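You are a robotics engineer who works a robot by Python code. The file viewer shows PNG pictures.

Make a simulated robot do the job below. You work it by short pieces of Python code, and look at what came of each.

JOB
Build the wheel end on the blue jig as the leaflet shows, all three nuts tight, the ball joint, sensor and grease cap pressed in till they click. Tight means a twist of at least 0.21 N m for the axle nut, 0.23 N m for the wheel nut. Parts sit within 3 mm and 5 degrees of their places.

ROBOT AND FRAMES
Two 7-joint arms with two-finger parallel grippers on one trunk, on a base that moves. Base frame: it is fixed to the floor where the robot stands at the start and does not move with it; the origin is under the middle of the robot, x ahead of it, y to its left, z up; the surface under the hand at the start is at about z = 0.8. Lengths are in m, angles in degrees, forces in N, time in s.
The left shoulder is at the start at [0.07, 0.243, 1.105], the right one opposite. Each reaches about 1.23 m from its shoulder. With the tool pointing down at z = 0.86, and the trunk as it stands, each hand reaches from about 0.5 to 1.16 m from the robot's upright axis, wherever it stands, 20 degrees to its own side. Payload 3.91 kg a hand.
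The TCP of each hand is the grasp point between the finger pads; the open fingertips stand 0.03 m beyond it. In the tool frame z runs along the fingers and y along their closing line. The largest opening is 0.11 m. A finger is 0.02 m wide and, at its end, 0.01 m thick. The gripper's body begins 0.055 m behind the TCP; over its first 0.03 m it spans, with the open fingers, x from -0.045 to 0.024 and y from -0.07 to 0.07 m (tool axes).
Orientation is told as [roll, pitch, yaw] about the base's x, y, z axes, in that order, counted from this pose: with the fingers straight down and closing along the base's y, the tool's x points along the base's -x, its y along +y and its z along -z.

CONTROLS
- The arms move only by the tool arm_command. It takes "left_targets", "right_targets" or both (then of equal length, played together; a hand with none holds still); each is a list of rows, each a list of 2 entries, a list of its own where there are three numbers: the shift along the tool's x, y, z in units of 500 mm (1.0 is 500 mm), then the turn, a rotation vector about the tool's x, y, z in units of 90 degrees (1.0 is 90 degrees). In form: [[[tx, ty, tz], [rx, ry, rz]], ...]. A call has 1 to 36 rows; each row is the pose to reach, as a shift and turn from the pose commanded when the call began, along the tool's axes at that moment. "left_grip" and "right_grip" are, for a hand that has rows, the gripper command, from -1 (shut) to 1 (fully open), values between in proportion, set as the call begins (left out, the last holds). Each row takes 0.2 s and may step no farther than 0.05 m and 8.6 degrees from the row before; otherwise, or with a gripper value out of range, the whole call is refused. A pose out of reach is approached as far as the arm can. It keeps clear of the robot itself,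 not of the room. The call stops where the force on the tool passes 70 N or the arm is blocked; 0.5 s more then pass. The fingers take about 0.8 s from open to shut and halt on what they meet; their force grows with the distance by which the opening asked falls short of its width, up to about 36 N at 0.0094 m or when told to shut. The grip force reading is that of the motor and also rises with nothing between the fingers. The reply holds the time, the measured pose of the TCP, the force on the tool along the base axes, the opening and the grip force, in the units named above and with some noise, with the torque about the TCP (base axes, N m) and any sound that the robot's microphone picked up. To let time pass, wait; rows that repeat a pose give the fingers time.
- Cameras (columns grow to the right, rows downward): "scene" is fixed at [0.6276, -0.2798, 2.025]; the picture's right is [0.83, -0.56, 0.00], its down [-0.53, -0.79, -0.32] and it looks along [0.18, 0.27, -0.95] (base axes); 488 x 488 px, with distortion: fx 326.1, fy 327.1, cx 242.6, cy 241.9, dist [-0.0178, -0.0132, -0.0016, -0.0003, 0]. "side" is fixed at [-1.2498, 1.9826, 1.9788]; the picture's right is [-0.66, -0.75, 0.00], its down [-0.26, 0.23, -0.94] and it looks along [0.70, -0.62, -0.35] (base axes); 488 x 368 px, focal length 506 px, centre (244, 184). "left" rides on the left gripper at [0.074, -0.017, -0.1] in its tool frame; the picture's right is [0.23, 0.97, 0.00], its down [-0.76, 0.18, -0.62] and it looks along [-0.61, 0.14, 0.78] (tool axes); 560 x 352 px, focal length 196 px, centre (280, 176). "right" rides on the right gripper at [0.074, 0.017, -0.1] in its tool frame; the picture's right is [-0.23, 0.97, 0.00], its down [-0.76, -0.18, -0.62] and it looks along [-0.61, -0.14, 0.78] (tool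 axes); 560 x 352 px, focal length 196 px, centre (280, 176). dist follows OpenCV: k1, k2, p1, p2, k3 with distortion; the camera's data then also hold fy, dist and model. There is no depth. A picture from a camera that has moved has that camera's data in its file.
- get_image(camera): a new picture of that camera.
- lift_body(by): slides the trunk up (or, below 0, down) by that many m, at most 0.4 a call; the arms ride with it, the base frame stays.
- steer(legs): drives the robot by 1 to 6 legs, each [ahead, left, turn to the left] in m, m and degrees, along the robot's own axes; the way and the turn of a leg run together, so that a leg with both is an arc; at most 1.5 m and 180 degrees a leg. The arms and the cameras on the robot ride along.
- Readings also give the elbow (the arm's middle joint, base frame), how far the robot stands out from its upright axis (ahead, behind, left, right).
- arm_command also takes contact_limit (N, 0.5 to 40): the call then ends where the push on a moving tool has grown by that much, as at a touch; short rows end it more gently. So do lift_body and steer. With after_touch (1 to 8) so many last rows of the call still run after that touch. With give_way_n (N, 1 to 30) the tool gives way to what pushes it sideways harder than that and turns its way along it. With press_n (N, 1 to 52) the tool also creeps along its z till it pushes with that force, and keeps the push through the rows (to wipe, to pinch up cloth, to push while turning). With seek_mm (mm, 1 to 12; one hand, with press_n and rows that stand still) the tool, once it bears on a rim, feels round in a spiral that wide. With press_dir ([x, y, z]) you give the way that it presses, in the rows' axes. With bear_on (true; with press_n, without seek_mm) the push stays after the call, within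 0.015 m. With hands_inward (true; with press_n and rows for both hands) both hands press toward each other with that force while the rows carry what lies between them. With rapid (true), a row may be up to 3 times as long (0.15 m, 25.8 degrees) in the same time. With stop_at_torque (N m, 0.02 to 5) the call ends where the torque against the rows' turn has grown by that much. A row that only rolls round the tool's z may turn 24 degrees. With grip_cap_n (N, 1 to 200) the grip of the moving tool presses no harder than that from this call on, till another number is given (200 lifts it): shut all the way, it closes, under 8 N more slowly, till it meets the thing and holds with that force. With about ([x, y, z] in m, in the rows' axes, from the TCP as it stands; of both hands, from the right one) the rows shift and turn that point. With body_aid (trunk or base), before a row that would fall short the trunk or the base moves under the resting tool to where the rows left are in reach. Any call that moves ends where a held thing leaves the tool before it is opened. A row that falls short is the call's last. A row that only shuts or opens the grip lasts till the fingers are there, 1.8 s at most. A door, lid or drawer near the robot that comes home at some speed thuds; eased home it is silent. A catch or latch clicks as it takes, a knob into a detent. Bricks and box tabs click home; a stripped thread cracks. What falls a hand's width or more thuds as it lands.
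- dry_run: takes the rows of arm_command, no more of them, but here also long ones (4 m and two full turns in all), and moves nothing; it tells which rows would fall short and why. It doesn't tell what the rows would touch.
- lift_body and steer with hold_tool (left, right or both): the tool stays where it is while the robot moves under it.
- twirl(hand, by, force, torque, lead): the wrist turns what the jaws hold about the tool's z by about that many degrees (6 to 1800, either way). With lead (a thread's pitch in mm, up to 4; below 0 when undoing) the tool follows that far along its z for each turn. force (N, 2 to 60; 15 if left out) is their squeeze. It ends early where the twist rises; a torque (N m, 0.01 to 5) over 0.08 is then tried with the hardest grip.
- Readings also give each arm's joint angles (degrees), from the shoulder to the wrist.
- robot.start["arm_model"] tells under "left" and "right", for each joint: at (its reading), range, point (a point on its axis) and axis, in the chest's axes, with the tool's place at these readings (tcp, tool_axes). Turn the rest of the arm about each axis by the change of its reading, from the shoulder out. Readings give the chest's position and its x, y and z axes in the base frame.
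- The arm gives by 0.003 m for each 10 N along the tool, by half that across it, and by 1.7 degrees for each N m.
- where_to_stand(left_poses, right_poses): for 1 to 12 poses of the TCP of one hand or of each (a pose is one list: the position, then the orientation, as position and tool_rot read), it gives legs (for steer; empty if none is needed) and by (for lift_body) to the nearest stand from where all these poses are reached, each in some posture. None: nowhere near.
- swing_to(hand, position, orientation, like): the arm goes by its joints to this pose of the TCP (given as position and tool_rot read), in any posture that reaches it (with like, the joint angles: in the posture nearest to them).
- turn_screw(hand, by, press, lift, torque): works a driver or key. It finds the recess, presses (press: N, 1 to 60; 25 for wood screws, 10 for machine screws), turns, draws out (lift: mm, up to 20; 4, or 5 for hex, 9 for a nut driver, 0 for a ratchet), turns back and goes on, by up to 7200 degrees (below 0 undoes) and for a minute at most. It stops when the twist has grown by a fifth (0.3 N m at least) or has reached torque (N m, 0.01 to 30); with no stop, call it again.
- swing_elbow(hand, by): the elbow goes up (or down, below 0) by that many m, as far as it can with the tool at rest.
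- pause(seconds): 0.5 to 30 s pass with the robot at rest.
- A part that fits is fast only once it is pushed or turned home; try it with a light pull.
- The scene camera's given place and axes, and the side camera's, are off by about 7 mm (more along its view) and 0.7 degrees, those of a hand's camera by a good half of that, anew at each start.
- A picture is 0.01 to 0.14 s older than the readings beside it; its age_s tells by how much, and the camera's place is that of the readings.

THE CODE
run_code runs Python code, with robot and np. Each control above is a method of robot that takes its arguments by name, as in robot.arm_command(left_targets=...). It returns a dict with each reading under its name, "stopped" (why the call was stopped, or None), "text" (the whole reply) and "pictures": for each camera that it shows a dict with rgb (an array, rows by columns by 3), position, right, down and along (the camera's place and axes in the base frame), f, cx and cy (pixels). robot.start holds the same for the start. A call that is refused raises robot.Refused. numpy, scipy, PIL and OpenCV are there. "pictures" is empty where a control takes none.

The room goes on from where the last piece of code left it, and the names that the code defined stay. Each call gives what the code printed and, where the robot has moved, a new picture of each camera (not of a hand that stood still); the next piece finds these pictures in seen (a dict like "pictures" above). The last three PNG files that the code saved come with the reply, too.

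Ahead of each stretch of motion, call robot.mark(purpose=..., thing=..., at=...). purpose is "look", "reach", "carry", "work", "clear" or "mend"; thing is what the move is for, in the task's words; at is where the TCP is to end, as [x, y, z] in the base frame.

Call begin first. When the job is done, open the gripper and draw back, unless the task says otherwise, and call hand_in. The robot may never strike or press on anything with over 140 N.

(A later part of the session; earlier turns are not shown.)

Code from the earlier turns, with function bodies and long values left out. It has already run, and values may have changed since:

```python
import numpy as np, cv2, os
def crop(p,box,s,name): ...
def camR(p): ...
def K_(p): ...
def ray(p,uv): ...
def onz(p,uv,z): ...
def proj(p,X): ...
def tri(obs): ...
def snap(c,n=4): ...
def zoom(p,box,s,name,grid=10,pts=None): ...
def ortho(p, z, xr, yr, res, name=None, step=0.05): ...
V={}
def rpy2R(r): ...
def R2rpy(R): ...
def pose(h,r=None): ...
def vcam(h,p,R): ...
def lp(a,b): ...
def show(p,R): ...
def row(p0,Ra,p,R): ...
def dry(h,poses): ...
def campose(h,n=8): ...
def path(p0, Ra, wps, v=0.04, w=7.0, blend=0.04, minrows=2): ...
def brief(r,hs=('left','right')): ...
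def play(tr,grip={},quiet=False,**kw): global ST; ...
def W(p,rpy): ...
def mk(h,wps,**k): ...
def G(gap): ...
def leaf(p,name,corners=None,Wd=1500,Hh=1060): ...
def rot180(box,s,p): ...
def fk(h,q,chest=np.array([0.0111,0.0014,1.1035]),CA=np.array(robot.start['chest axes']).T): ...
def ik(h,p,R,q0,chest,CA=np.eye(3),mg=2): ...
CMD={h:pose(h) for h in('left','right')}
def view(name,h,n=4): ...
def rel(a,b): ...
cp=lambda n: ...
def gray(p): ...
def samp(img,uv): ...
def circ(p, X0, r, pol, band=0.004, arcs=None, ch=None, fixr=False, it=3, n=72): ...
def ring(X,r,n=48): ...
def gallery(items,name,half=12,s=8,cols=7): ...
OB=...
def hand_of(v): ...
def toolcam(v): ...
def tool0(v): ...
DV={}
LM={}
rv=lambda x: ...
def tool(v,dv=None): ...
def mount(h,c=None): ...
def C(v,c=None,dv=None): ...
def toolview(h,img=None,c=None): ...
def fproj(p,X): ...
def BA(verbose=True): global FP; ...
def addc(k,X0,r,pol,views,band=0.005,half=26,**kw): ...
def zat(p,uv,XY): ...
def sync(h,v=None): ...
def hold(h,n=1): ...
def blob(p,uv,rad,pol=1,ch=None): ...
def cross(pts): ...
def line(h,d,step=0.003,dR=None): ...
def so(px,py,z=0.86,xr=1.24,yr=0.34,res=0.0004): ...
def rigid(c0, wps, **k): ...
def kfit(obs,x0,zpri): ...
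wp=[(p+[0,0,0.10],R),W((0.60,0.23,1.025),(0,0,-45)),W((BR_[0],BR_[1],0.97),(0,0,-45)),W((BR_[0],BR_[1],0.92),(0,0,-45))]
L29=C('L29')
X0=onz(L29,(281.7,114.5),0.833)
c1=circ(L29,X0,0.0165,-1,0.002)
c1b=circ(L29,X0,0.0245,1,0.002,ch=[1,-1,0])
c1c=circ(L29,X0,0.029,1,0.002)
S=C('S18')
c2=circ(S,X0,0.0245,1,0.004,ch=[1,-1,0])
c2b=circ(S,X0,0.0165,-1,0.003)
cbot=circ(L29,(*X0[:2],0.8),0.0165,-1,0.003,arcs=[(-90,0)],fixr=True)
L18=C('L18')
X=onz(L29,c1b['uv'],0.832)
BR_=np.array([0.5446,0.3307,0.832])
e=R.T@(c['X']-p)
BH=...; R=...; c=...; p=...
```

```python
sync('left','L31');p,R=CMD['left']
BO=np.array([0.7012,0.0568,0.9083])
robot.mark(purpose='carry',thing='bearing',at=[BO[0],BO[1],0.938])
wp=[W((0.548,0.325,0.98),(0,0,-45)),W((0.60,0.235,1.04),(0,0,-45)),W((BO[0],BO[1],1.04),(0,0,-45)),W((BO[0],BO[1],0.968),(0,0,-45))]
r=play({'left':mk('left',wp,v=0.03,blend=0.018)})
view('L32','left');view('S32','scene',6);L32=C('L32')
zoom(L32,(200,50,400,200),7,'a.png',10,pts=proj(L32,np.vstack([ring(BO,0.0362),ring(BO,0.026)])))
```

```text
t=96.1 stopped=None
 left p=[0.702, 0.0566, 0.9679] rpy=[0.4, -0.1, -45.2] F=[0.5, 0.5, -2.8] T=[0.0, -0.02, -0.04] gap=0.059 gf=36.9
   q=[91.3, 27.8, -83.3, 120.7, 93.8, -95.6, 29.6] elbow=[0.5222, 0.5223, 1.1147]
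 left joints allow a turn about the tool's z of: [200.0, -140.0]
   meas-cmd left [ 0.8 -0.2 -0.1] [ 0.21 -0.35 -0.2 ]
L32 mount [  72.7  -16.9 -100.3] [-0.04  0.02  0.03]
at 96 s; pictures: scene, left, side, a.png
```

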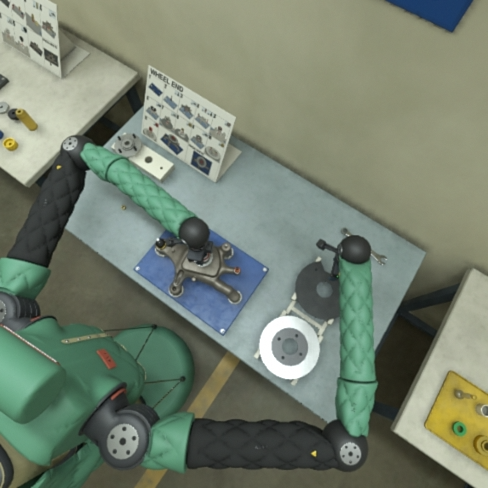

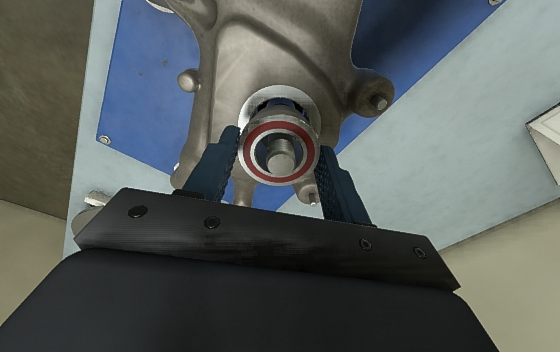

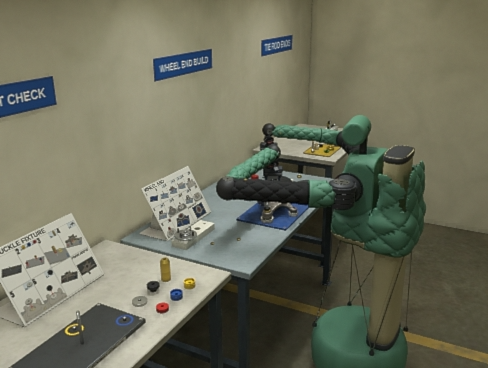

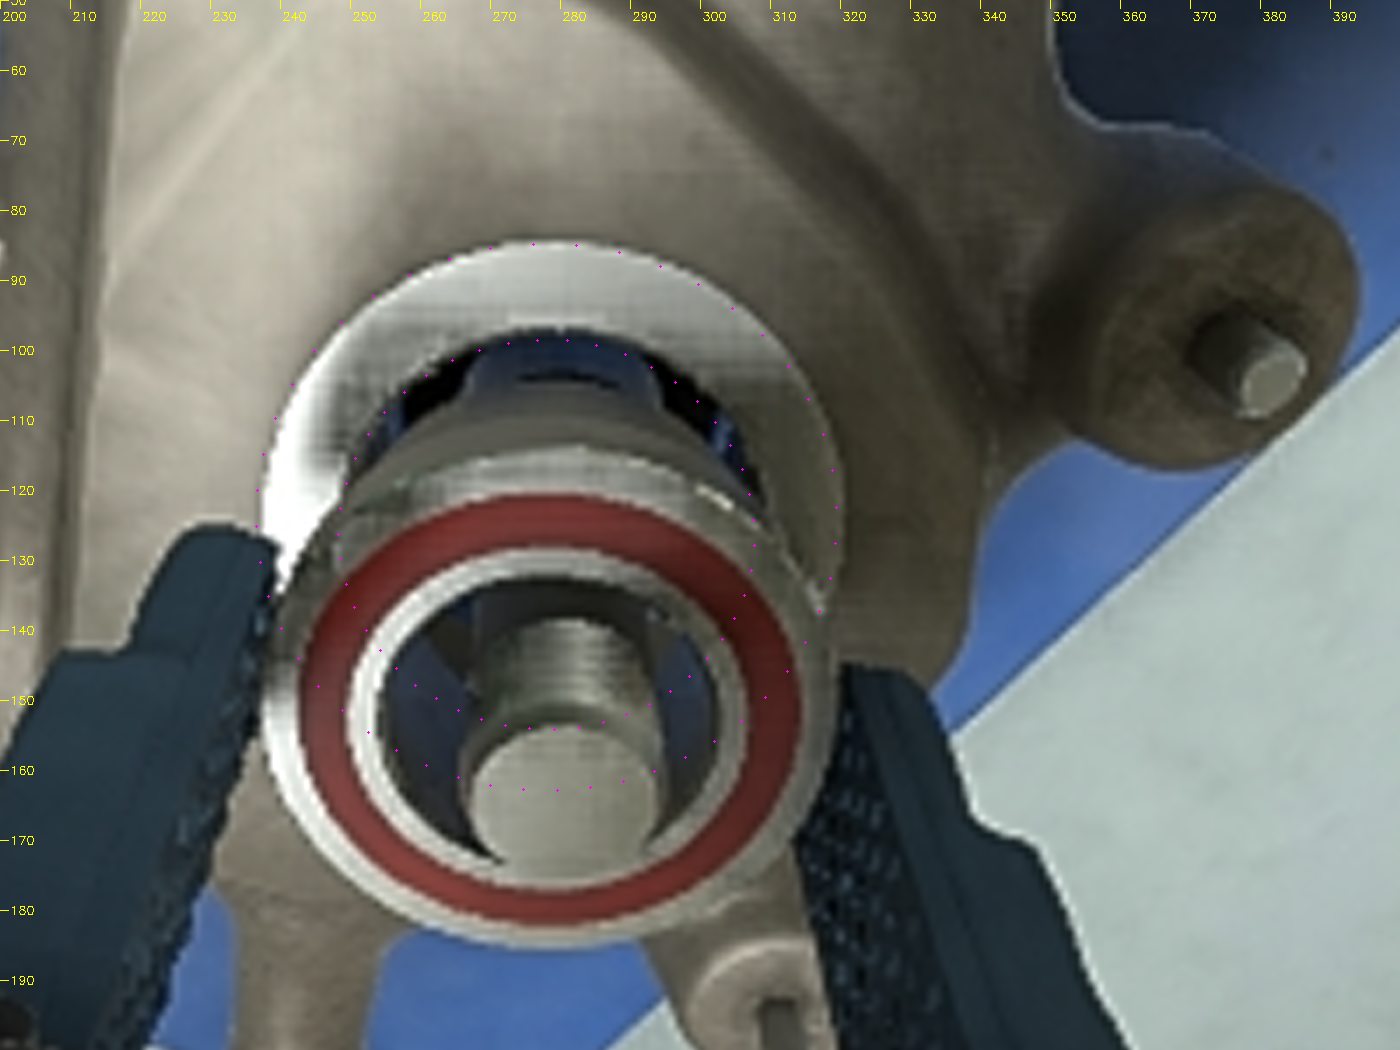

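```python
p,R=tool('L32')
cr=circ(L32,BO,0.0362,1,0.002,arcs=[(50,225)],fixr=True);print('ring',cr['X'],cr['rms'])
ch_=circ(L32,BO,0.0265,-1,0.002,arcs=[(70,210)]);print('bore',ch_['X'],ch_['r'])
c=circ(L32,p+R@BH,0.0259,1,0.002,ch=[1,-1,0]);print('brg',c['X'],R.T@(c['X']-p),c['r'])
ca=circ(L32,(*BO[:2],0.961),0.009,1,0.002,arcs=[(40,240)]);print('axle top',ca['X'],ca['r'])
print('pinL',onz(L32,(381.8,104.2),0.918),'pinR',onz(C('L25'),(400.3,86.8),0.918))
print('tri pinL',tri([(L32,(381.8,104.2)),(C('S18'),(195.7,235.4))]),'pinR',tri([(C('L25'),(400.3,86.8)),(C('S18'),(225.6,245.2))]))
bot=c['X']+R@[0,0,0.032];d=np.r_[(cr['X']-bot)[:2],0];print(d)
sync('left','L32');p,R=CMD['left']
tr=[(p+d*min(1,(i+1)/2)+[0,0,-0.003*(i+1)],R) for i in range(11)]
r=play({'left':tr},contact_limit=6)
```

```text
ring [0.7016 0.0577 0.9083] 6.653268190576211e-05
bore [0.701  0.0577 0.9083] 0.02670592398857645
brg [0.7028 0.0563 0.948 ] [-0.0004 -0.      0.02  ] 0.025935505588846868
axle top [0.7037 0.0554 0.961 ] 0.010650983339254114
pinL [0.7224 0.1373 0.918 ] pinR [0.7945 0.0447 0.918 ]
tri pinL (array([0.7219, 0.1359, 0.9177]), [array([-2.1,  0.3]), array([-0.1, -0.4])]) pinR (array([0.7904, 0.0409, 0.9261]), [array([-1.4,  0.8]), array([-0.2, -0.2])])
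[-0.0014  0.0013  0.    ]
t=97.6 stopped=stopped in row 5 (left hand): the force on the tool changed by as much as was asked; the commanded pose now lies on the row's line, as far along as the tool got
 left p=[0.7003, 0.057, 0.959] rpy=[0.3, -0.1, -45.1] F=[-0.3, 0.8, -3.8] T=[0.0, -0.03, 0.0] gap=0.059 gf=36.3
   q=[90.7, 28.0, -83.7, 121.1, 93.0, -95.3, 29.7] elbow=[0.518, 0.5246, 1.1061]
 left joints allow a turn about the tool's z of: [200.0, -140.0] | stopped in row 5 (left hand): the force on the tool changed by as much as was asked; the commanded pose now lies on the row's line, as far along as the tool got
   meas-cmd left [0. 0. 0.] [0. 0. 0.]
at 98 s; pictures: scene, left, side
```

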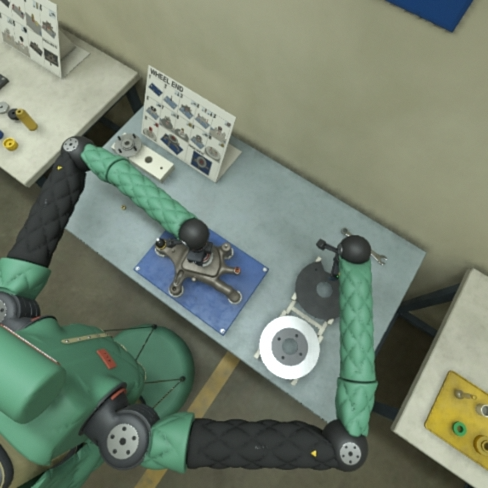

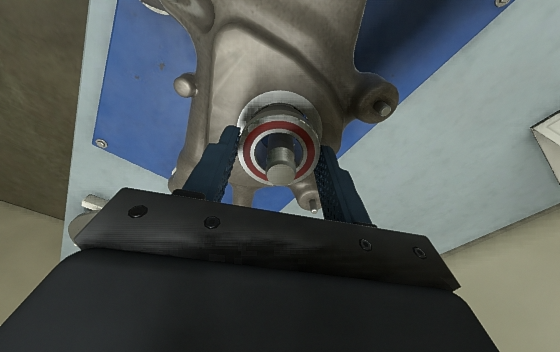

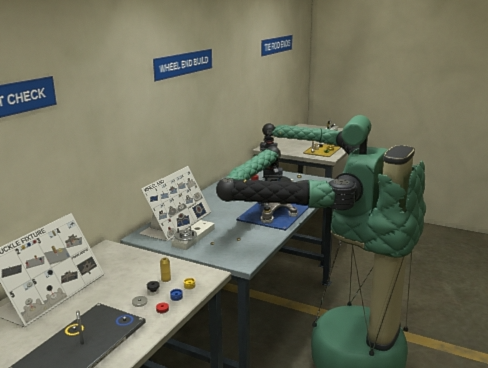

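```python
view('L33','left');L33=C('L33');p,R=tool('L33')
cr=circ(L33,BO,0.0362,1,0.002,arcs=[(60,215)],fixr=True);print('ring',cr['X'],cr['rms'])
c=circ(L33,p+R@BH,0.0259,1,0.002,ch=[1,-1,0],arcs=[(-10,280)]);print('brg',c['X'],R.T@(c['X']-p),c['r'])
c2=circ(L33,p+R@BH,0.0208,-1,0.0015,ch=[1,-1,0],arcs=[(0,270)]);print('brg in',R.T@(c2['X']-p),c2['r'])
c3=circ(L32,tool('L32')[0]+tool('L32')[1]@BH,0.0208,-1,0.0015,ch=[1,-1,0],arcs=[(0,270)]);print(c3['uv'],c2['uv'])
bot=c['X']+R@[0,0,0.032];print(bot,p,R2rpy(R))
zoom(L33,(225,80,335,195),10,'a.png',10,pts=proj(L33,np.vstack([ring(cr['X'],0.0265),ring(bot,0.0255)])))
```

```text
L33 mount [  72.8  -18.  -101.2] [-0.07 -0.18  0.01]
ring [0.701  0.0566 0.9083] 6.485043658854134e-05
brg [0.7008 0.0562 0.9397] [-0.0004  0.      0.02  ] 0.025939377658841047
brg in [-0.0005 -0.0001  0.02  ] 0.020815754210979403
[278.2631 154.7804] [278.2579 154.7497]
[0.701  0.0563 0.9077] [0.7004 0.0564 0.9597] [  0.2928  -0.1654 -45.1275]
at 98 s; pictures: a.png
```

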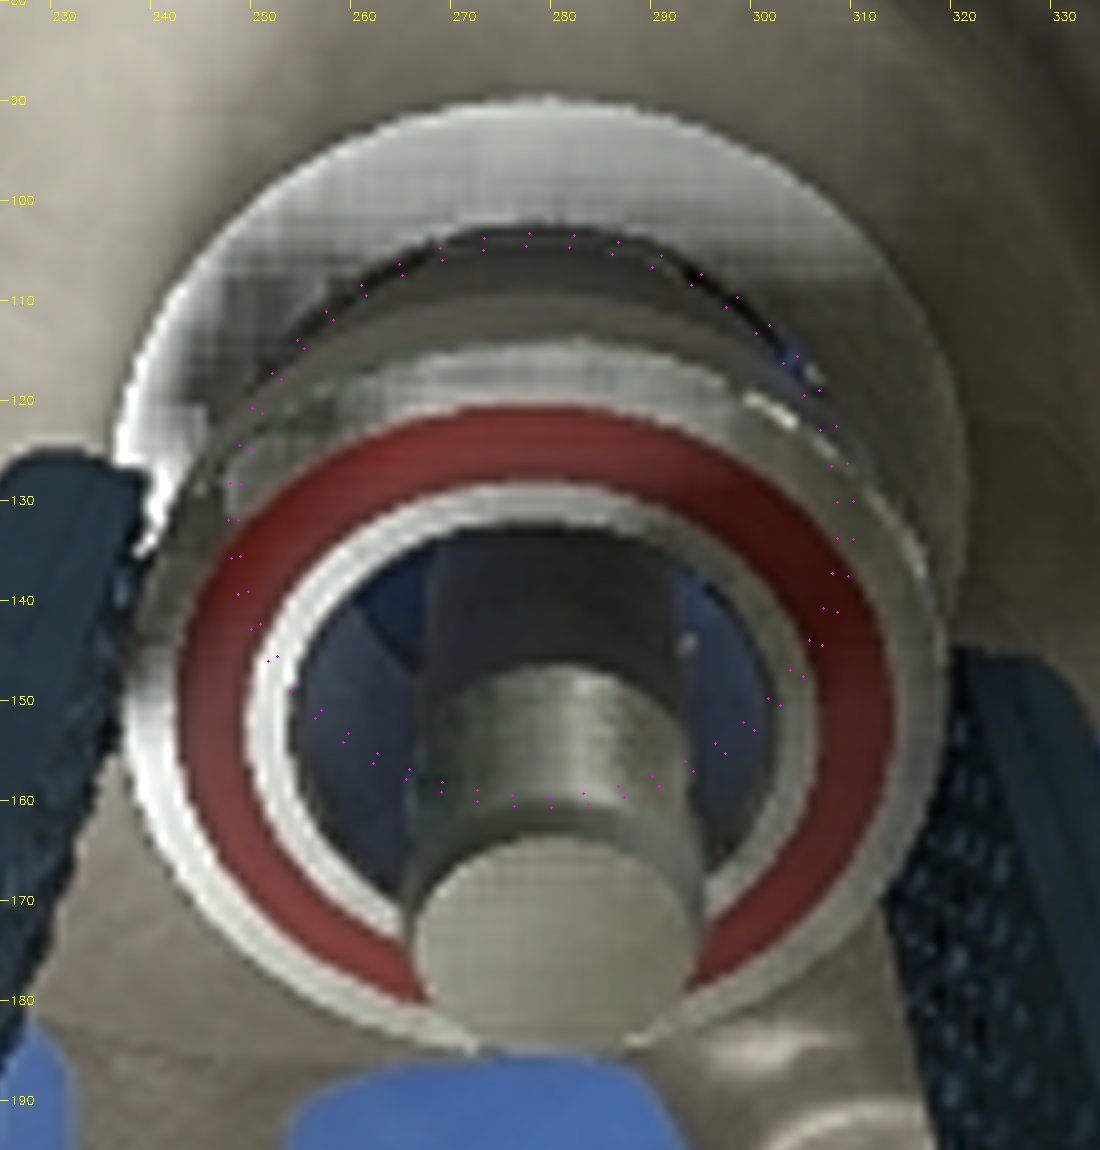

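```python
sync('left','L33');p,R=CMD['left']
d=np.array([-0.0002,0.0007,0])
tr=[(p+d,R)]+[(p+d+[0,0,-0.0028*(i+1)],R) for i in range(9)]
r=play({'left':tr},contact_limit=7)
```

```text
t=99.8 stopped=stopped in row 9 (left hand): the force on the tool changed by as much as was asked; the commanded pose now lies on the row's line, as far along as the tool got
 left p=[0.7001, 0.0578, 0.9442] rpy=[0.4, -0.3, -45.0] F=[2.8, -0.8, -3.1] T=[-0.02, -0.09, -0.03] gap=0.059 gf=36.3
   q=[89.6, 28.3, -84.4, 121.4, 91.5, -94.6, 29.6] elbow=[0.5217, 0.5251, 1.098]
 left joints allow a turn about the tool's z of: [200.0, -140.0] | stopped in row 9 (left hand): the force on the tool changed by as much as was asked; the commanded pose now lies on the row's line, as far along as the tool got
   meas-cmd left [0. 0. 0.] [0. 0. 0.]
at 100 s; pictures: scene, left, side
```

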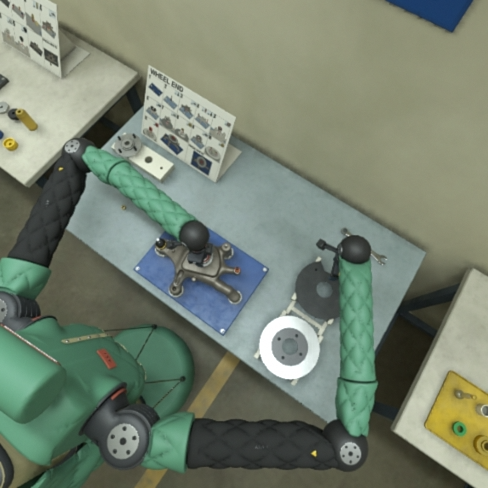

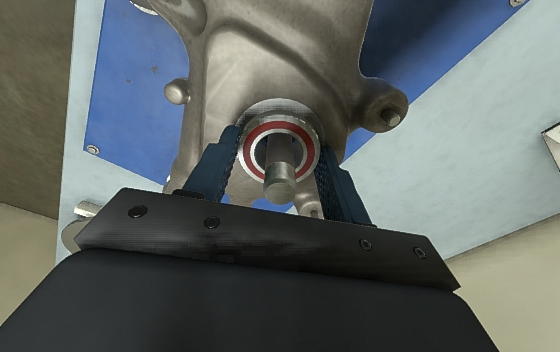

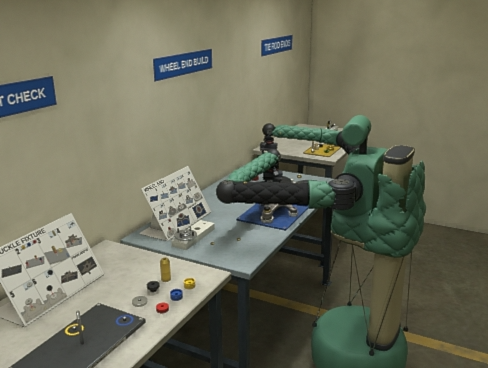

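```python
p,R=CMD['left'];d=np.array([0.0009,-0.0002,0])
tr=[(p+d+[0,0,-0.002*(i+1)],R) for i in range(6)]
r=play({'left':tr},contact_limit=10)
view('L34','left');L34=C('L34');p,R=tool('L34')
c=circ(L34,p+R@BH,0.0259,1,0.002,ch=[1,-1,0],arcs=[(0,270)]);print('brg',c['X'],R.T@(c['X']-p),c['r'])
zoom(L34,(225,80,335,195),9,'a.png',10)
a=ortho(C('R18'),0.8237,(0.88,1.16),(-0.42,-0.13),0.0003,'b.png',0.02)
zoom(V['R7'],(50,160,200,250),9,'c.png',10)
```

```text
t=101.5 stopped=stopped in row 6 (left hand): the force on the tool changed by as much as was asked; the commanded pose now lies on the row's line, as far along as the tool got
 left p=[0.7011, 0.0583, 0.9399] rpy=[-0.1, 0.2, -45.2] F=[-1.3, -1.3, -2.7] T=[0.0, 0.02, 0.01] gap=0.059 gf=35.5
   q=[89.2, 28.1, -84.5, 121.0, 91.6, -94.7, 29.3] elbow=[0.5203, 0.5259, 1.0942]
 left joints allow a turn about the tool's z of: [200.0, -140.0] | stopped in row 6 (left hand): the force on the tool changed by as much as was asked; the commanded pose now lies on the row's line, as far along as the tool got
   meas-cmd left [0. 0. 0.] [0. 0. 0.]
L34 mount [  72.9  -18.6 -100.3] [-0.08 -0.08 -0.04]
brg [0.7011 0.0574 0.9201] [-0.0004 -0.      0.02  ] 0.025925892889930073
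at 102 s; pictures: scene, left, side, a.png, b.png, c.png
```

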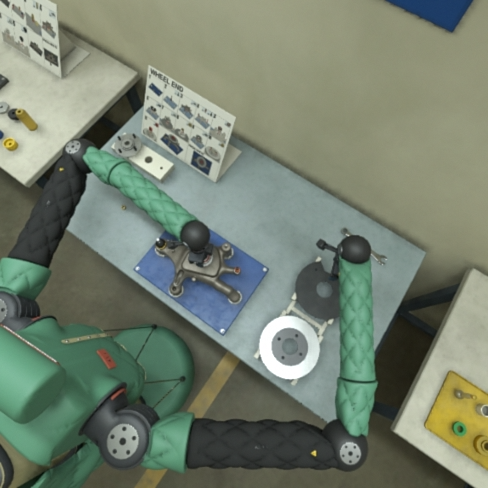

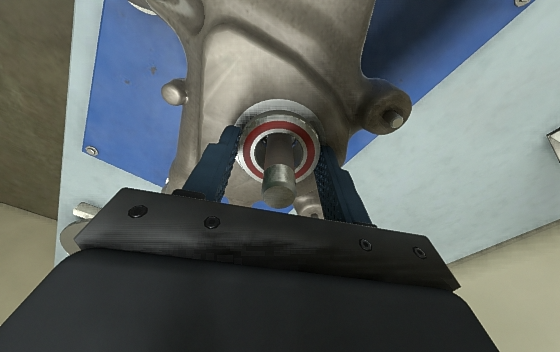

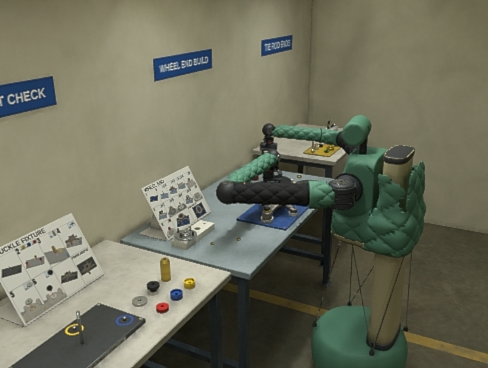

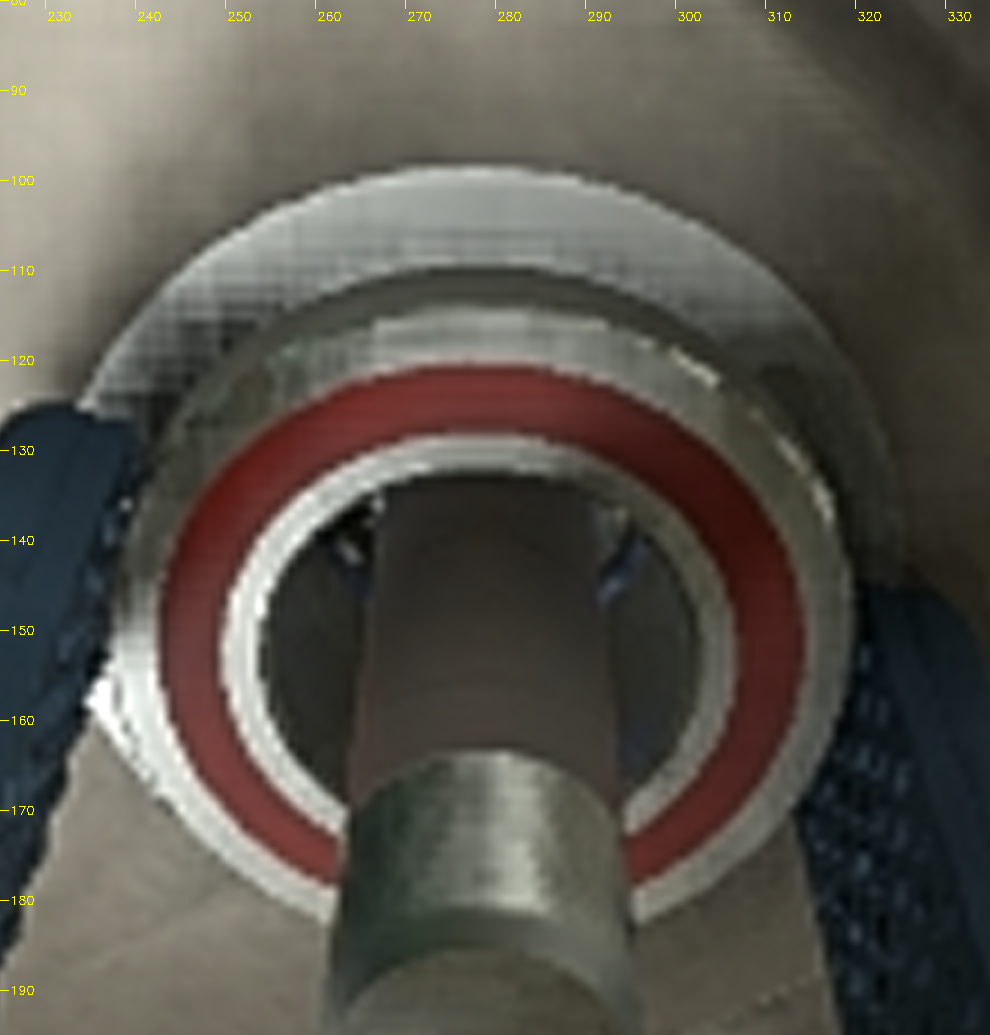

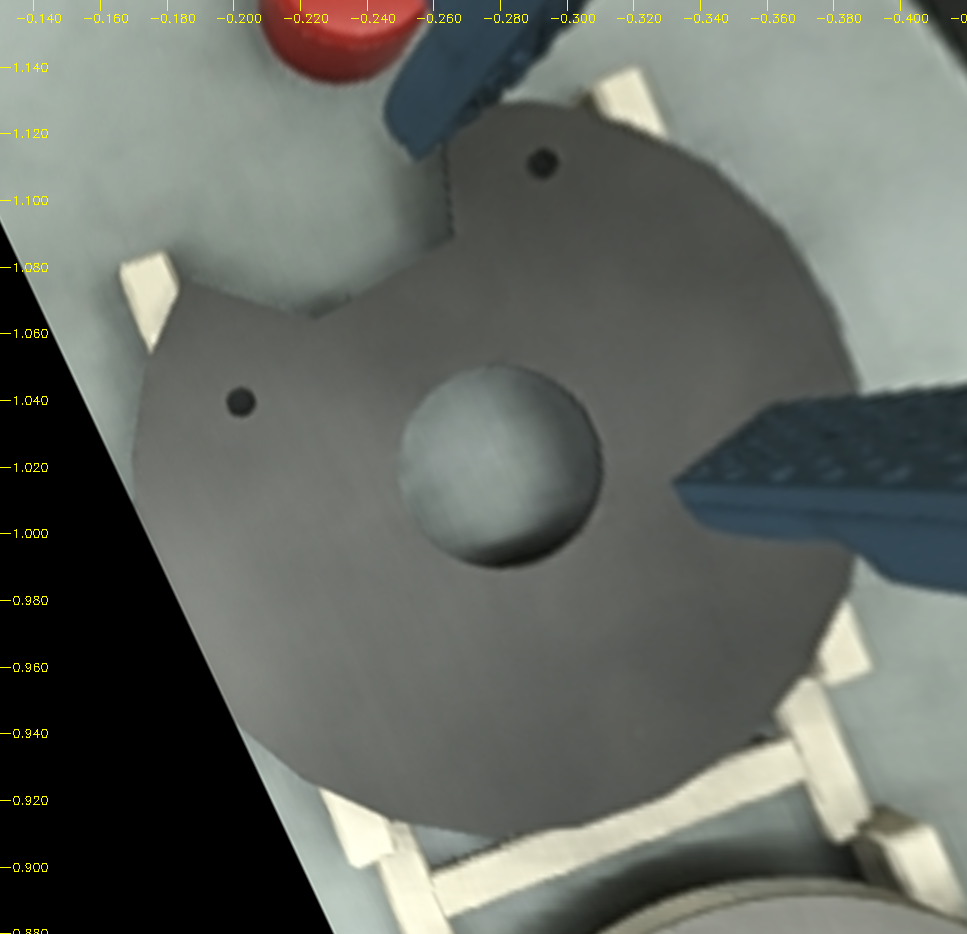

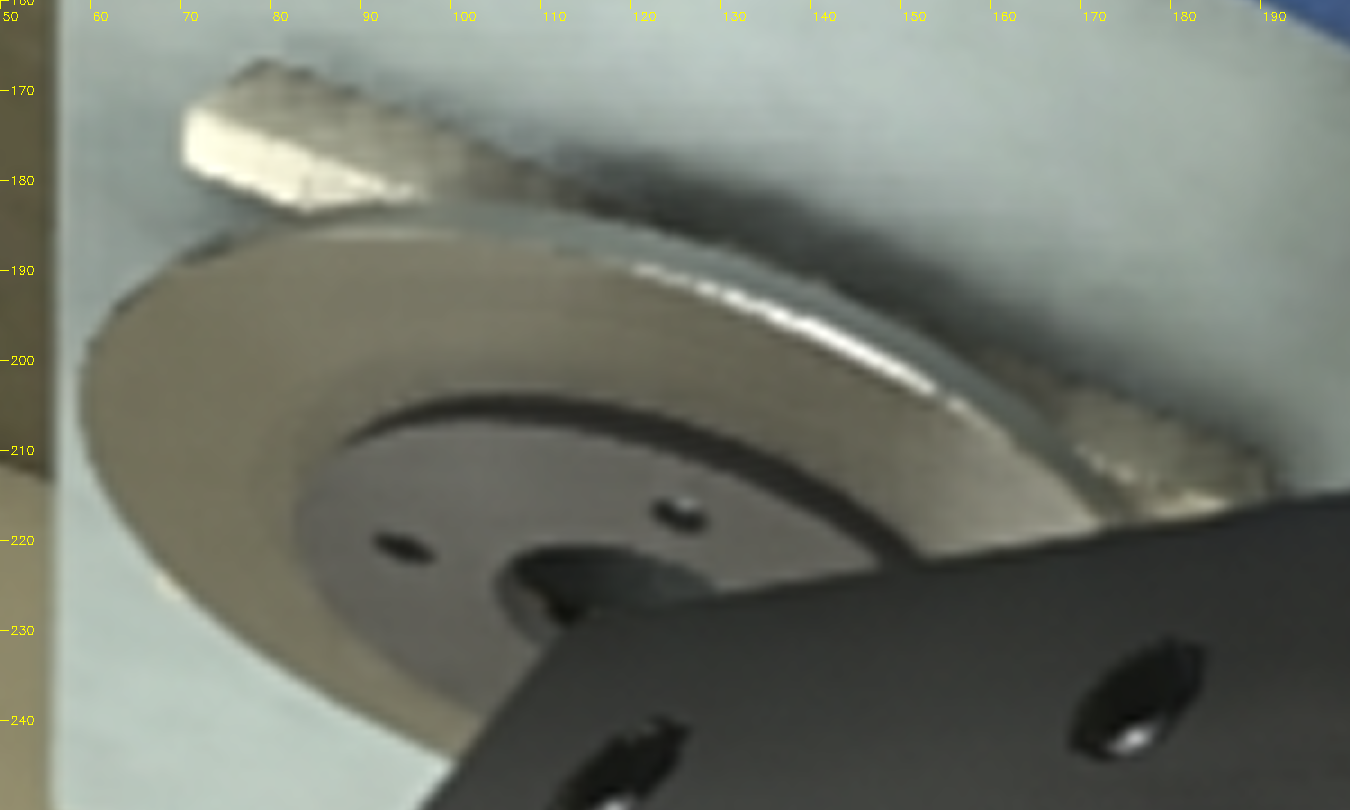

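```python
robot.mark(purpose='clear',thing='bearing',at=[BO[0],BO[1],1.02])
r=play({'left':hold('left')},grip={'left':G(0.072)})
view('L35','left');L35=C('L35');sync('left','L35');p,R=CMD['left']
for z in(0.9165,0.918,0.92):
    c=circ(L35,(*BO[:2],z),0.0259,1,0.003,ch=[1,-1,0],arcs=[(0,270)]);print(z,'brg',c['X'],c['r'])
cr=circ(L35,(*BO[:2],0.909),0.0362,1,0.002,arcs=[(80,190)],fixr=True);print('ring',cr['X'],p)
R18=C('R18');zs=LM['shL'][2]
c=circ(R18,(1.0203,-0.2803,zs),0.0305,1,0.002,arcs=[(0,150)]);print('centre hole',c['X'],c['r'])
c=circ(R18,(1.0203,-0.2803,zs),0.0305,0,0.002);print('centre hole',c['X'],c['r']);SC=c['X'].copy()
c=circ(R18,SC,0.11,-1,0.003,arcs=[(80,105),(170,215),(-55,-25),(-10,0)]);print('rim',c['X'],c['r'],c['rms'])
for k in('shL','shR'):
    c=circ(R18,LM[k],0.0045,-1,0.002);d=c['X']-SC;print(k,c['X'],c['r'],np.linalg.norm(d),np.degrees(np.arctan2(d[1],d[0])))
PINL=np.array([0.7216,0.1361,0.9185]);PINR=np.array([0.7938,0.0443,0.9185])
for X in(PINL,PINR): d=X-BO;print(np.linalg.norm(d[:2]),np.degrees(np.arctan2(d[1],d[0])))
c=circ(C('L25'),onz(C('L25'),(400.3,86.8),0.918),0.003,1,0.001);print('pin top r',c['r'])
u_=np.array([np.cos(np.radians(125)),np.sin(np.radians(125)),0])
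sync('right','R18')
def rimpose(h,c,rad,z,tilt):
    s=1 if h=='left' else -1
    R=rpy2R((0,0,-55))@rv([0,-s*tilt,0])
    return (np.r_[c[:2],z]+s*rad*u_,R)
for h in('left','right'):
    print(h,rimpose(h,SC,0.122,0.844,3)[1][:,2])
    print(dry(h,[rimpose(h,SC,0.122,1.0,3),rimpose(h,SC,0.122,0.844,3),rimpose(h,SC,0.116,1.03,3),rimpose(h,BO,0.116,1.03,3),rimpose(h,BO,0.116,0.93,3)]))
```

```text
t=102.9 stopped=None
 left p=[0.701, 0.0587, 0.9398] rpy=[0.0, 0.2, -45.2] F=[-0.2, -0.5, 0.0] T=[0.03, -0.01, -0.01] gap=0.0718 gf=0.0
   q=[89.2, 28.2, -84.5, 121.0, 91.5, -94.7, 29.2] elbow=[0.5226, 0.5285, 1.0956]
 left joints allow a turn about the tool's z of: [200.0, -140.0]
   meas-cmd left [-0.1  0.4 -0.1] [ 0.07 -0.07 -0.  ]
L35 mount [  72.9  -18.6 -100.3] [-0.05 -0.1   0.  ]
0.9165 brg [0.7017 0.0571 0.9165] 0.026162494082614732
0.918 brg [0.7009 0.0576 0.918 ] 0.025852151179817554
0.92 brg [0.6999 0.0582 0.92  ] 0.025428747497579465
ring [0.7008 0.0574 0.909 ] [0.7008 0.058  0.94  ]
centre hole [ 1.021  -0.2787  0.8237] 0.02888281165173249
centre hole [ 1.02   -0.2802  0.8237] 0.030542024088462443
rim [ 1.0199 -0.2801  0.8237] 0.11030492881200803 0.0002796453167107915
shL [ 1.0394 -0.2022  0.8237] 0.0043665062884465 0.08036097686066679 75.98216136012914
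shR [ 1.111  -0.2928  0.8236] 0.004444920716498629 0.09190024551177614 -7.880799314551409
0.08188192718787216 75.57341810164823
0.09343987371566799 -7.687840098901839
pin top r 0.0033003539054746547
left [ 0.03   -0.0429 -0.9986]
every row is in reach
right [-0.03    0.0429 -0.9986]
right hand would fall short: row 4, 5 (row 4: the arm would meet the other arm; short by 0.01 m and 0.0 degrees; another posture of the arm reaches the last pose; with body_aid the robot looks for a place from which the rows are in reach)
at 103 s; pictures: scene, left, side
```

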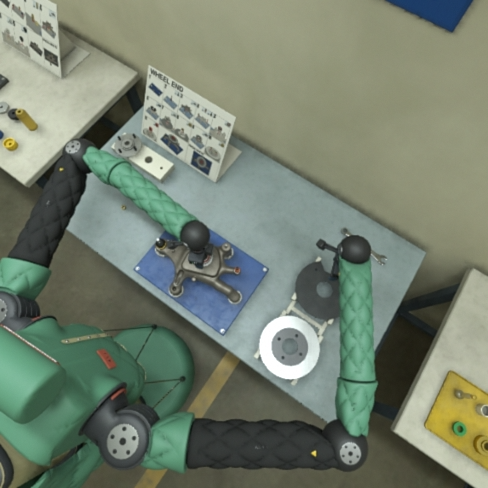

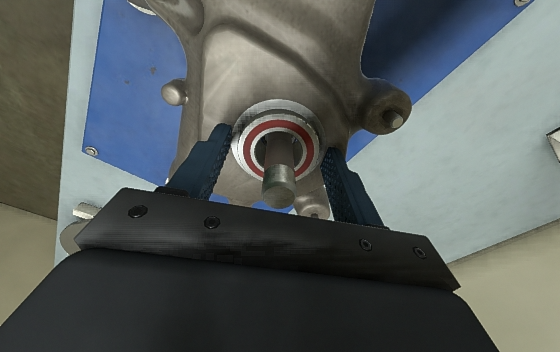

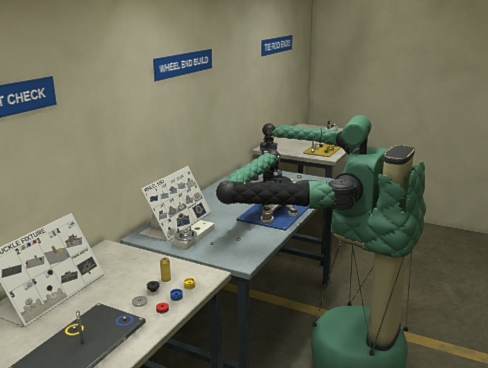

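```python
SC=np.array([1.02,-0.2802,0.8237])
def dry2(tr):
    return robot.dry_run(**{h+'_targets':[row(*CMD[h],p,R) for p,R in tr[h]] for h in tr})['text']
p,R=CMD['left']
seq=[(SC,0.124,1.02),(SC,0.124,0.844),(SC,0.113,0.844),(SC,0.113,1.02),(BO,0.113,1.02),(BO,0.113,0.93)]
d=dry2({'left':[(p+[0,0,0.08],R)]+[rimpose('left',*s,3) for s in seq],'right':[rimpose('right',*seq[0],3)]+[rimpose('right',*s,3) for s in seq]});print(d)
if d.startswith('every'):
    robot.mark(purpose='reach',thing='dust shield',at=list(rimpose('left',SC,0.124,0.844,3)[0]))
    tl=mk('left',[(p+[0,0,0.085],R),rimpose('left',SC,0.125,1.0,3),rimpose('left',SC,0.125,0.885,3)],v=0.038,blend=0.022)
    tr=mk('right',[rimpose('right',SC,0.125,0.96,3),rimpose('right',SC,0.125,0.885,3)],v=0.02,blend=0.03)
    print(len(tl),len(tr))
    r=play({'left':tl,'right':tr},grip={'left':G(0.072),'right':G(0.06)})
    view('L36','left');view('R36','right');view('S36','scene',8)
    zoom(C('L36'),(0,0,560,230),2.6,'a.png',20,pts=proj(C('L36'),np.vstack([ring(SC,0.1103,96),ring(SC,0.0305),LM['shL'],LM['shR']])))
    zoom(C('R36'),(0,0,560,230),2.6,'b.png',20,pts=proj(C('R36'),np.vstack([ring(SC,0.1103,96),ring(SC,0.0305),LM['shL'],LM['shR']])))
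    zoom(V['S36'],(140,215,260,315),10,'c.png',10)
```

```text
every row is in reach
16 13
t=107.2 stopped=None
 left p=[0.9512, -0.1752, 0.8848] rpy=[0.0, -3.2, -54.8] F=[-0.1, 0.2, -0.2] T=[0.01, 0.0, 0.04] gap=0.0718 gf=0.0
   q=[87.6, -4.5, -88.5, 74.7, 86.3, -87.4, 6.0] elbow=[0.654, 0.2541, 1.0819]
 right p=[1.0895, -0.3822, 0.8852] rpy=[0.3, 3.1, -55.0] F=[0.3, 0.3, -0.2] T=[0.01, 0.04, -0.01] gap=0.0597 gf=0.1
   q=[84.7, 65.3, -84.0, 85.8, -89.9, 90.1, -86.2] elbow=[0.6723, -0.6705, 1.0803]
 left joints allow a turn about the tool's z of: [170.0, -170.0] | right joints allow a turn about the tool's z of: [260.0, -80.0]
   meas-cmd left [ 2.9  2.6 -0.2] [-0.16 -0.12  0.2 ]
   meas-cmd right [-2.2  0.4  0.2] [ 0.25 -0.19 -0.02]
L36 mount [  72.3  -17.5 -100.7] [-0.05 -0.03  0.02]
R36 mount [ 72.9  19.4 -99.6] [-0.02  0.02  0.14]
at 107 s; pictures: scene, right, left, side, a.png, b.png, c.png
```

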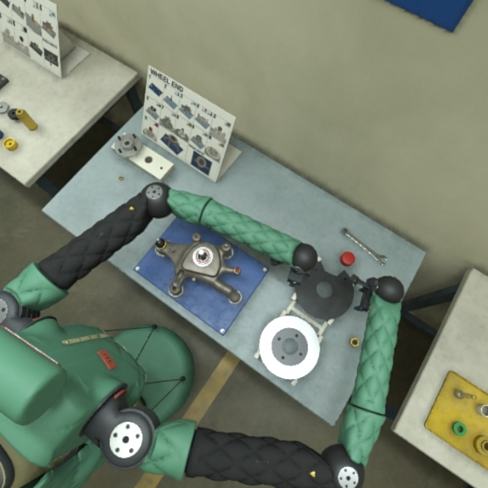

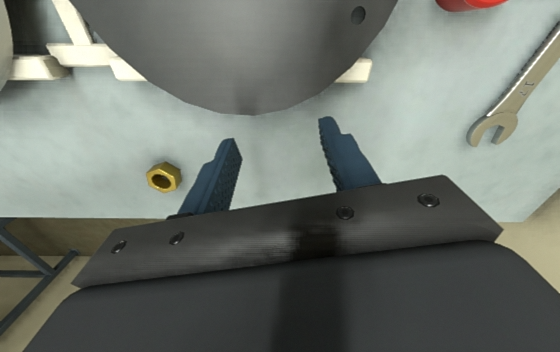

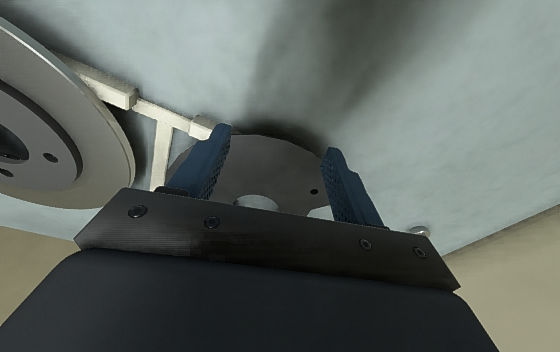

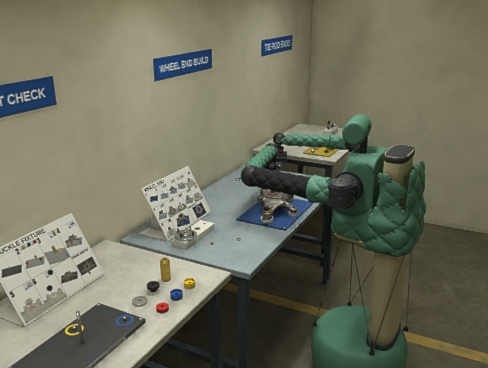

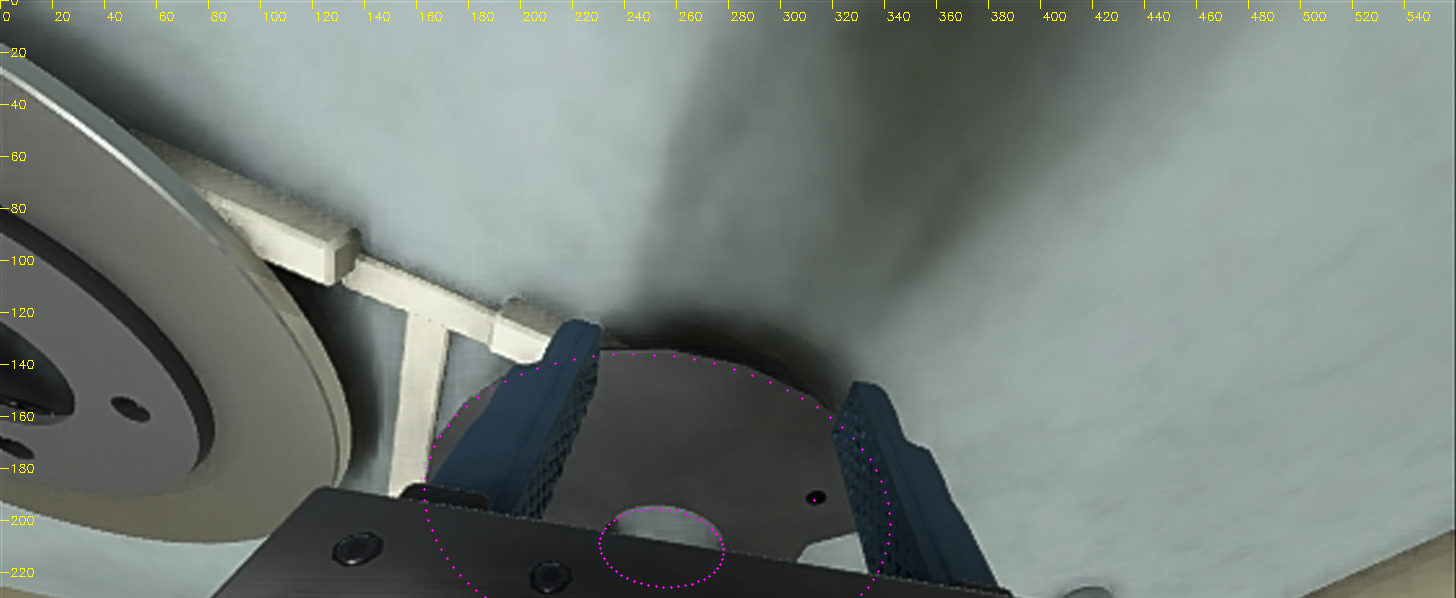

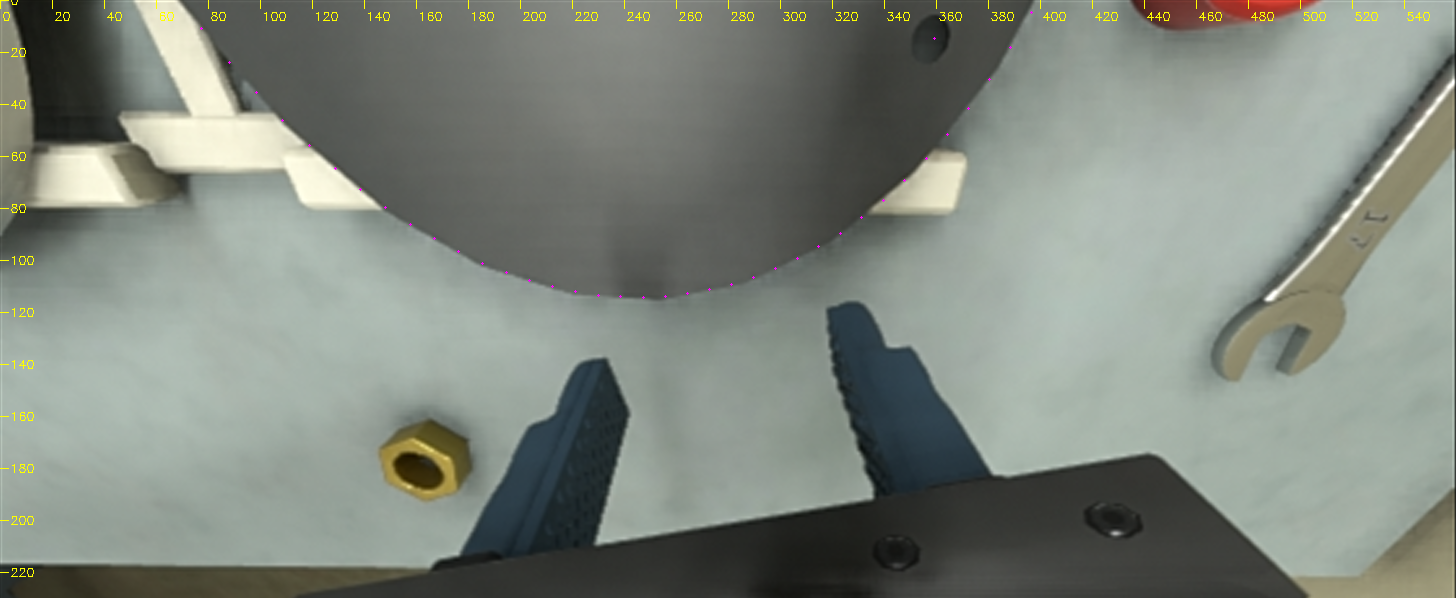

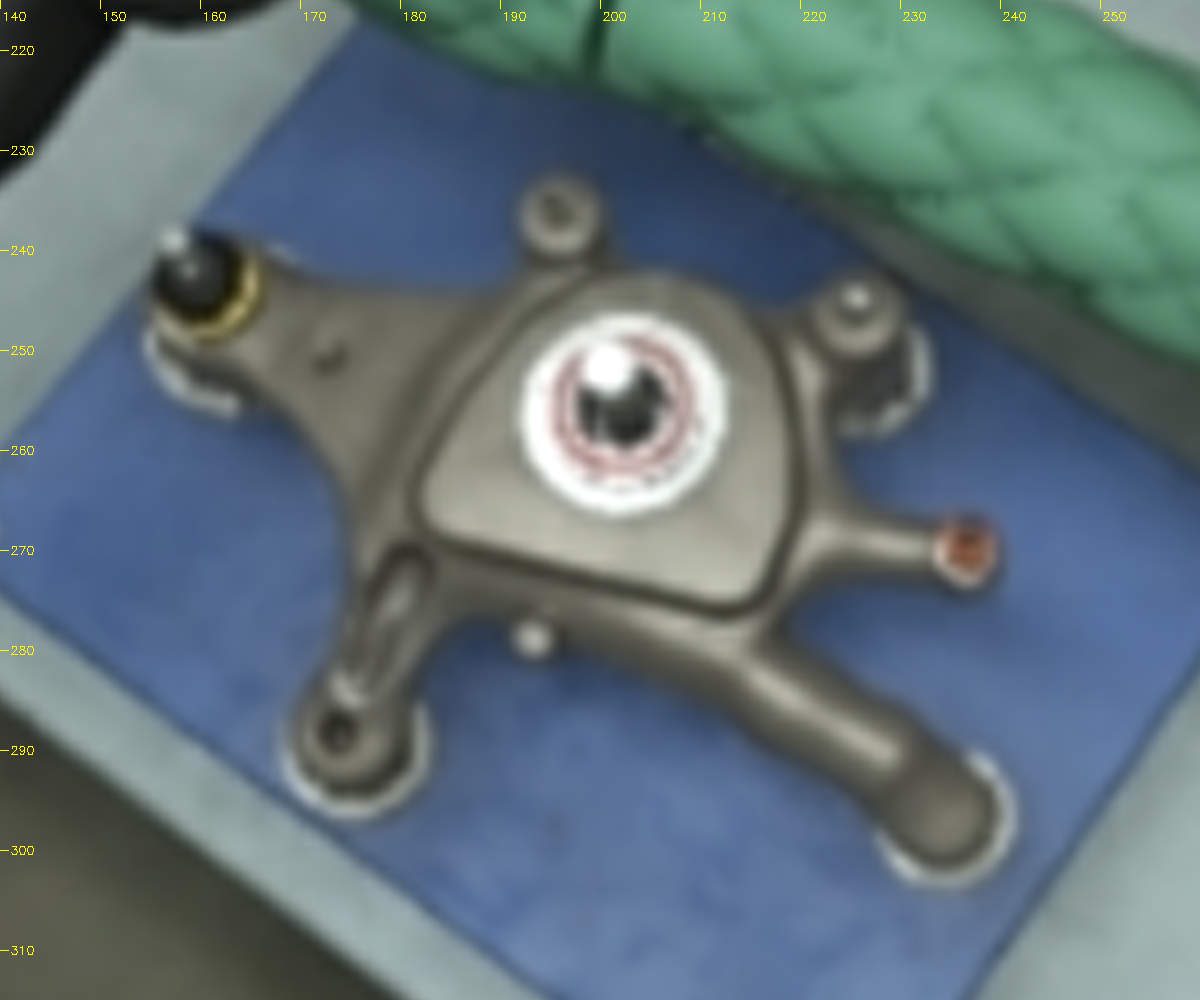

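```python
its=[]
addc('shL',onz(C('L36'),(313.8,191.3),0.8237),0.0044,-1,['L36'],band=0.002);addc('shR',onz(C('R36'),(358,15),0.8237),0.0044,-1,['R36'],band=0.002)
OB['dhF']['L36']=blob(V['L36'],(50,157),11,-1);OB['dhR']['L36']=None;del OB['dhR']['L36']
addc('anut',onz(C('R36'),(161,181),0.813),0.0095,-1,['R36'],band=0.002,ch=[1,0.5,0])
its+=[('dhF',V['L36'],OB['dhF']['L36'])];gallery(its,'a.png',half=16,s=8,cols=4)
BA(False)
for k in('shL','shR','dhF','dhL','dhN','dhR','anut','peg'): print(k,LM[k])
print(DV['L36'],DV['R36'],DV['R18'])
zs=LM['shL'][2];R18=C('R18')
c=circ(R18,(1.0203,-0.2803,zs),0.0305,0,0.002);print('centre hole',c['X'],c['r']);SC=c['X'].copy()
c=circ(C('R36'),SC,0.1105,-1,0.003,arcs=[(-105,-45),(-15,0)],fixr=True);print('rim',c['X'],c['r'],c['rms'])
c=circ(C('L36'),SC,0.1105,1,0.003,arcs=[(95,140)],fixr=True);print('rim',c['X'],c['r'],c['rms'])
for k in('shL','shR'): d=LM[k]-SC;print(k,np.linalg.norm(d),np.degrees(np.arctan2(d[1],d[0])))
print('pins',tri([(C('L32'),(381.8,104.2)),(C('S36'),(195.5,235.4))]),tri([(C('L25'),(400.3,86.8)),(C('S36'),(225.6,244.9))]))
zoom(V['L34'],(360,85,420,140),12,'b.png',10);zoom(V['L33'],(295,185,335,220),12,'c.png',10)
```

```text
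shL L36 [ 1.0384 -0.2007  0.8237] 0.0045 rms 0.11 72
shR R36 [ 1.1106 -0.2937  0.8237] 0.0047 rms 0.06 72
anut R36 [ 0.9928 -0.4947  0.813 ] 0.0101 rms 0.12 72
finger left [[0.1, 0.4], [0.2, -0.5], [0.1, -0.5], [-0.2, 1.1]]
finger right [[-0.2, 0.1], [0.1, 0.3], [-0.1, 0.1], [-0.2, -0.3]]
left [ 0.36  1.36 -1.42  0.34 -0.06 -0.17] +- [0.62 0.36 1.1  0.12 0.08 0.07]
right [-6.34 -0.07  1.1  -0.07 -0.05  0.13] +- [0.58 0.31 1.11 0.1  0.08 0.06]
scene [  4.66   7.33 -13.61   0.21   0.68  -0.02] +- [3.44 4.53 1.55 0.2  0.15 0.06]
side [-0. -0.  0. -0.  0.  0.] +- [ 6.   6.  12.   0.6  0.6  0.6]
fp [-0.31  0.84  0.03] cost 51.6
shL [ 1.0395 -0.2021  0.8227]
shR [ 1.1113 -0.2932  0.8227]
dhF [ 0.8293 -0.3543  0.8368]
dhL [ 0.7711 -0.3289  0.8367]
dhN [ 0.7453 -0.387   0.8368]
dhR [ 0.8034 -0.4125  0.8368]
anut [ 0.9933 -0.4941  0.8131]
peg [0.7017 0.0574 0.8211]
[-0.0084 -0.5353  0.1682 -0.0164 -0.0059 -0.0132] [ 0.349   0.2661  0.0712  0.0123 -0.0125  0.0112] [ 0.0428  0.1545 -0.934  -0.0079  0.0533  0.038 ]
centre hole [ 1.0198 -0.2803  0.8227] 0.030627690055620455
rim [ 1.0201 -0.2806  0.8227] 0.1105 0.00017287751632596993
rim [ 1.0195 -0.2798  0.8227] 0.1105 0.00020257012358189386
shL 0.08065980347860949 75.8784758660574
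shR 0.09237835274826549 -7.986729348267124
pins (array([0.7211, 0.1355, 0.9194]), [array([-2. ,  0.3]), array([-0.1, -0.3])]) (array([0.7911, 0.0418, 0.9248]), [array([-0.7,  0.4]), array([-0.1, -0.1])])
at 107 s; pictures: a.png, b.png, c.png
```

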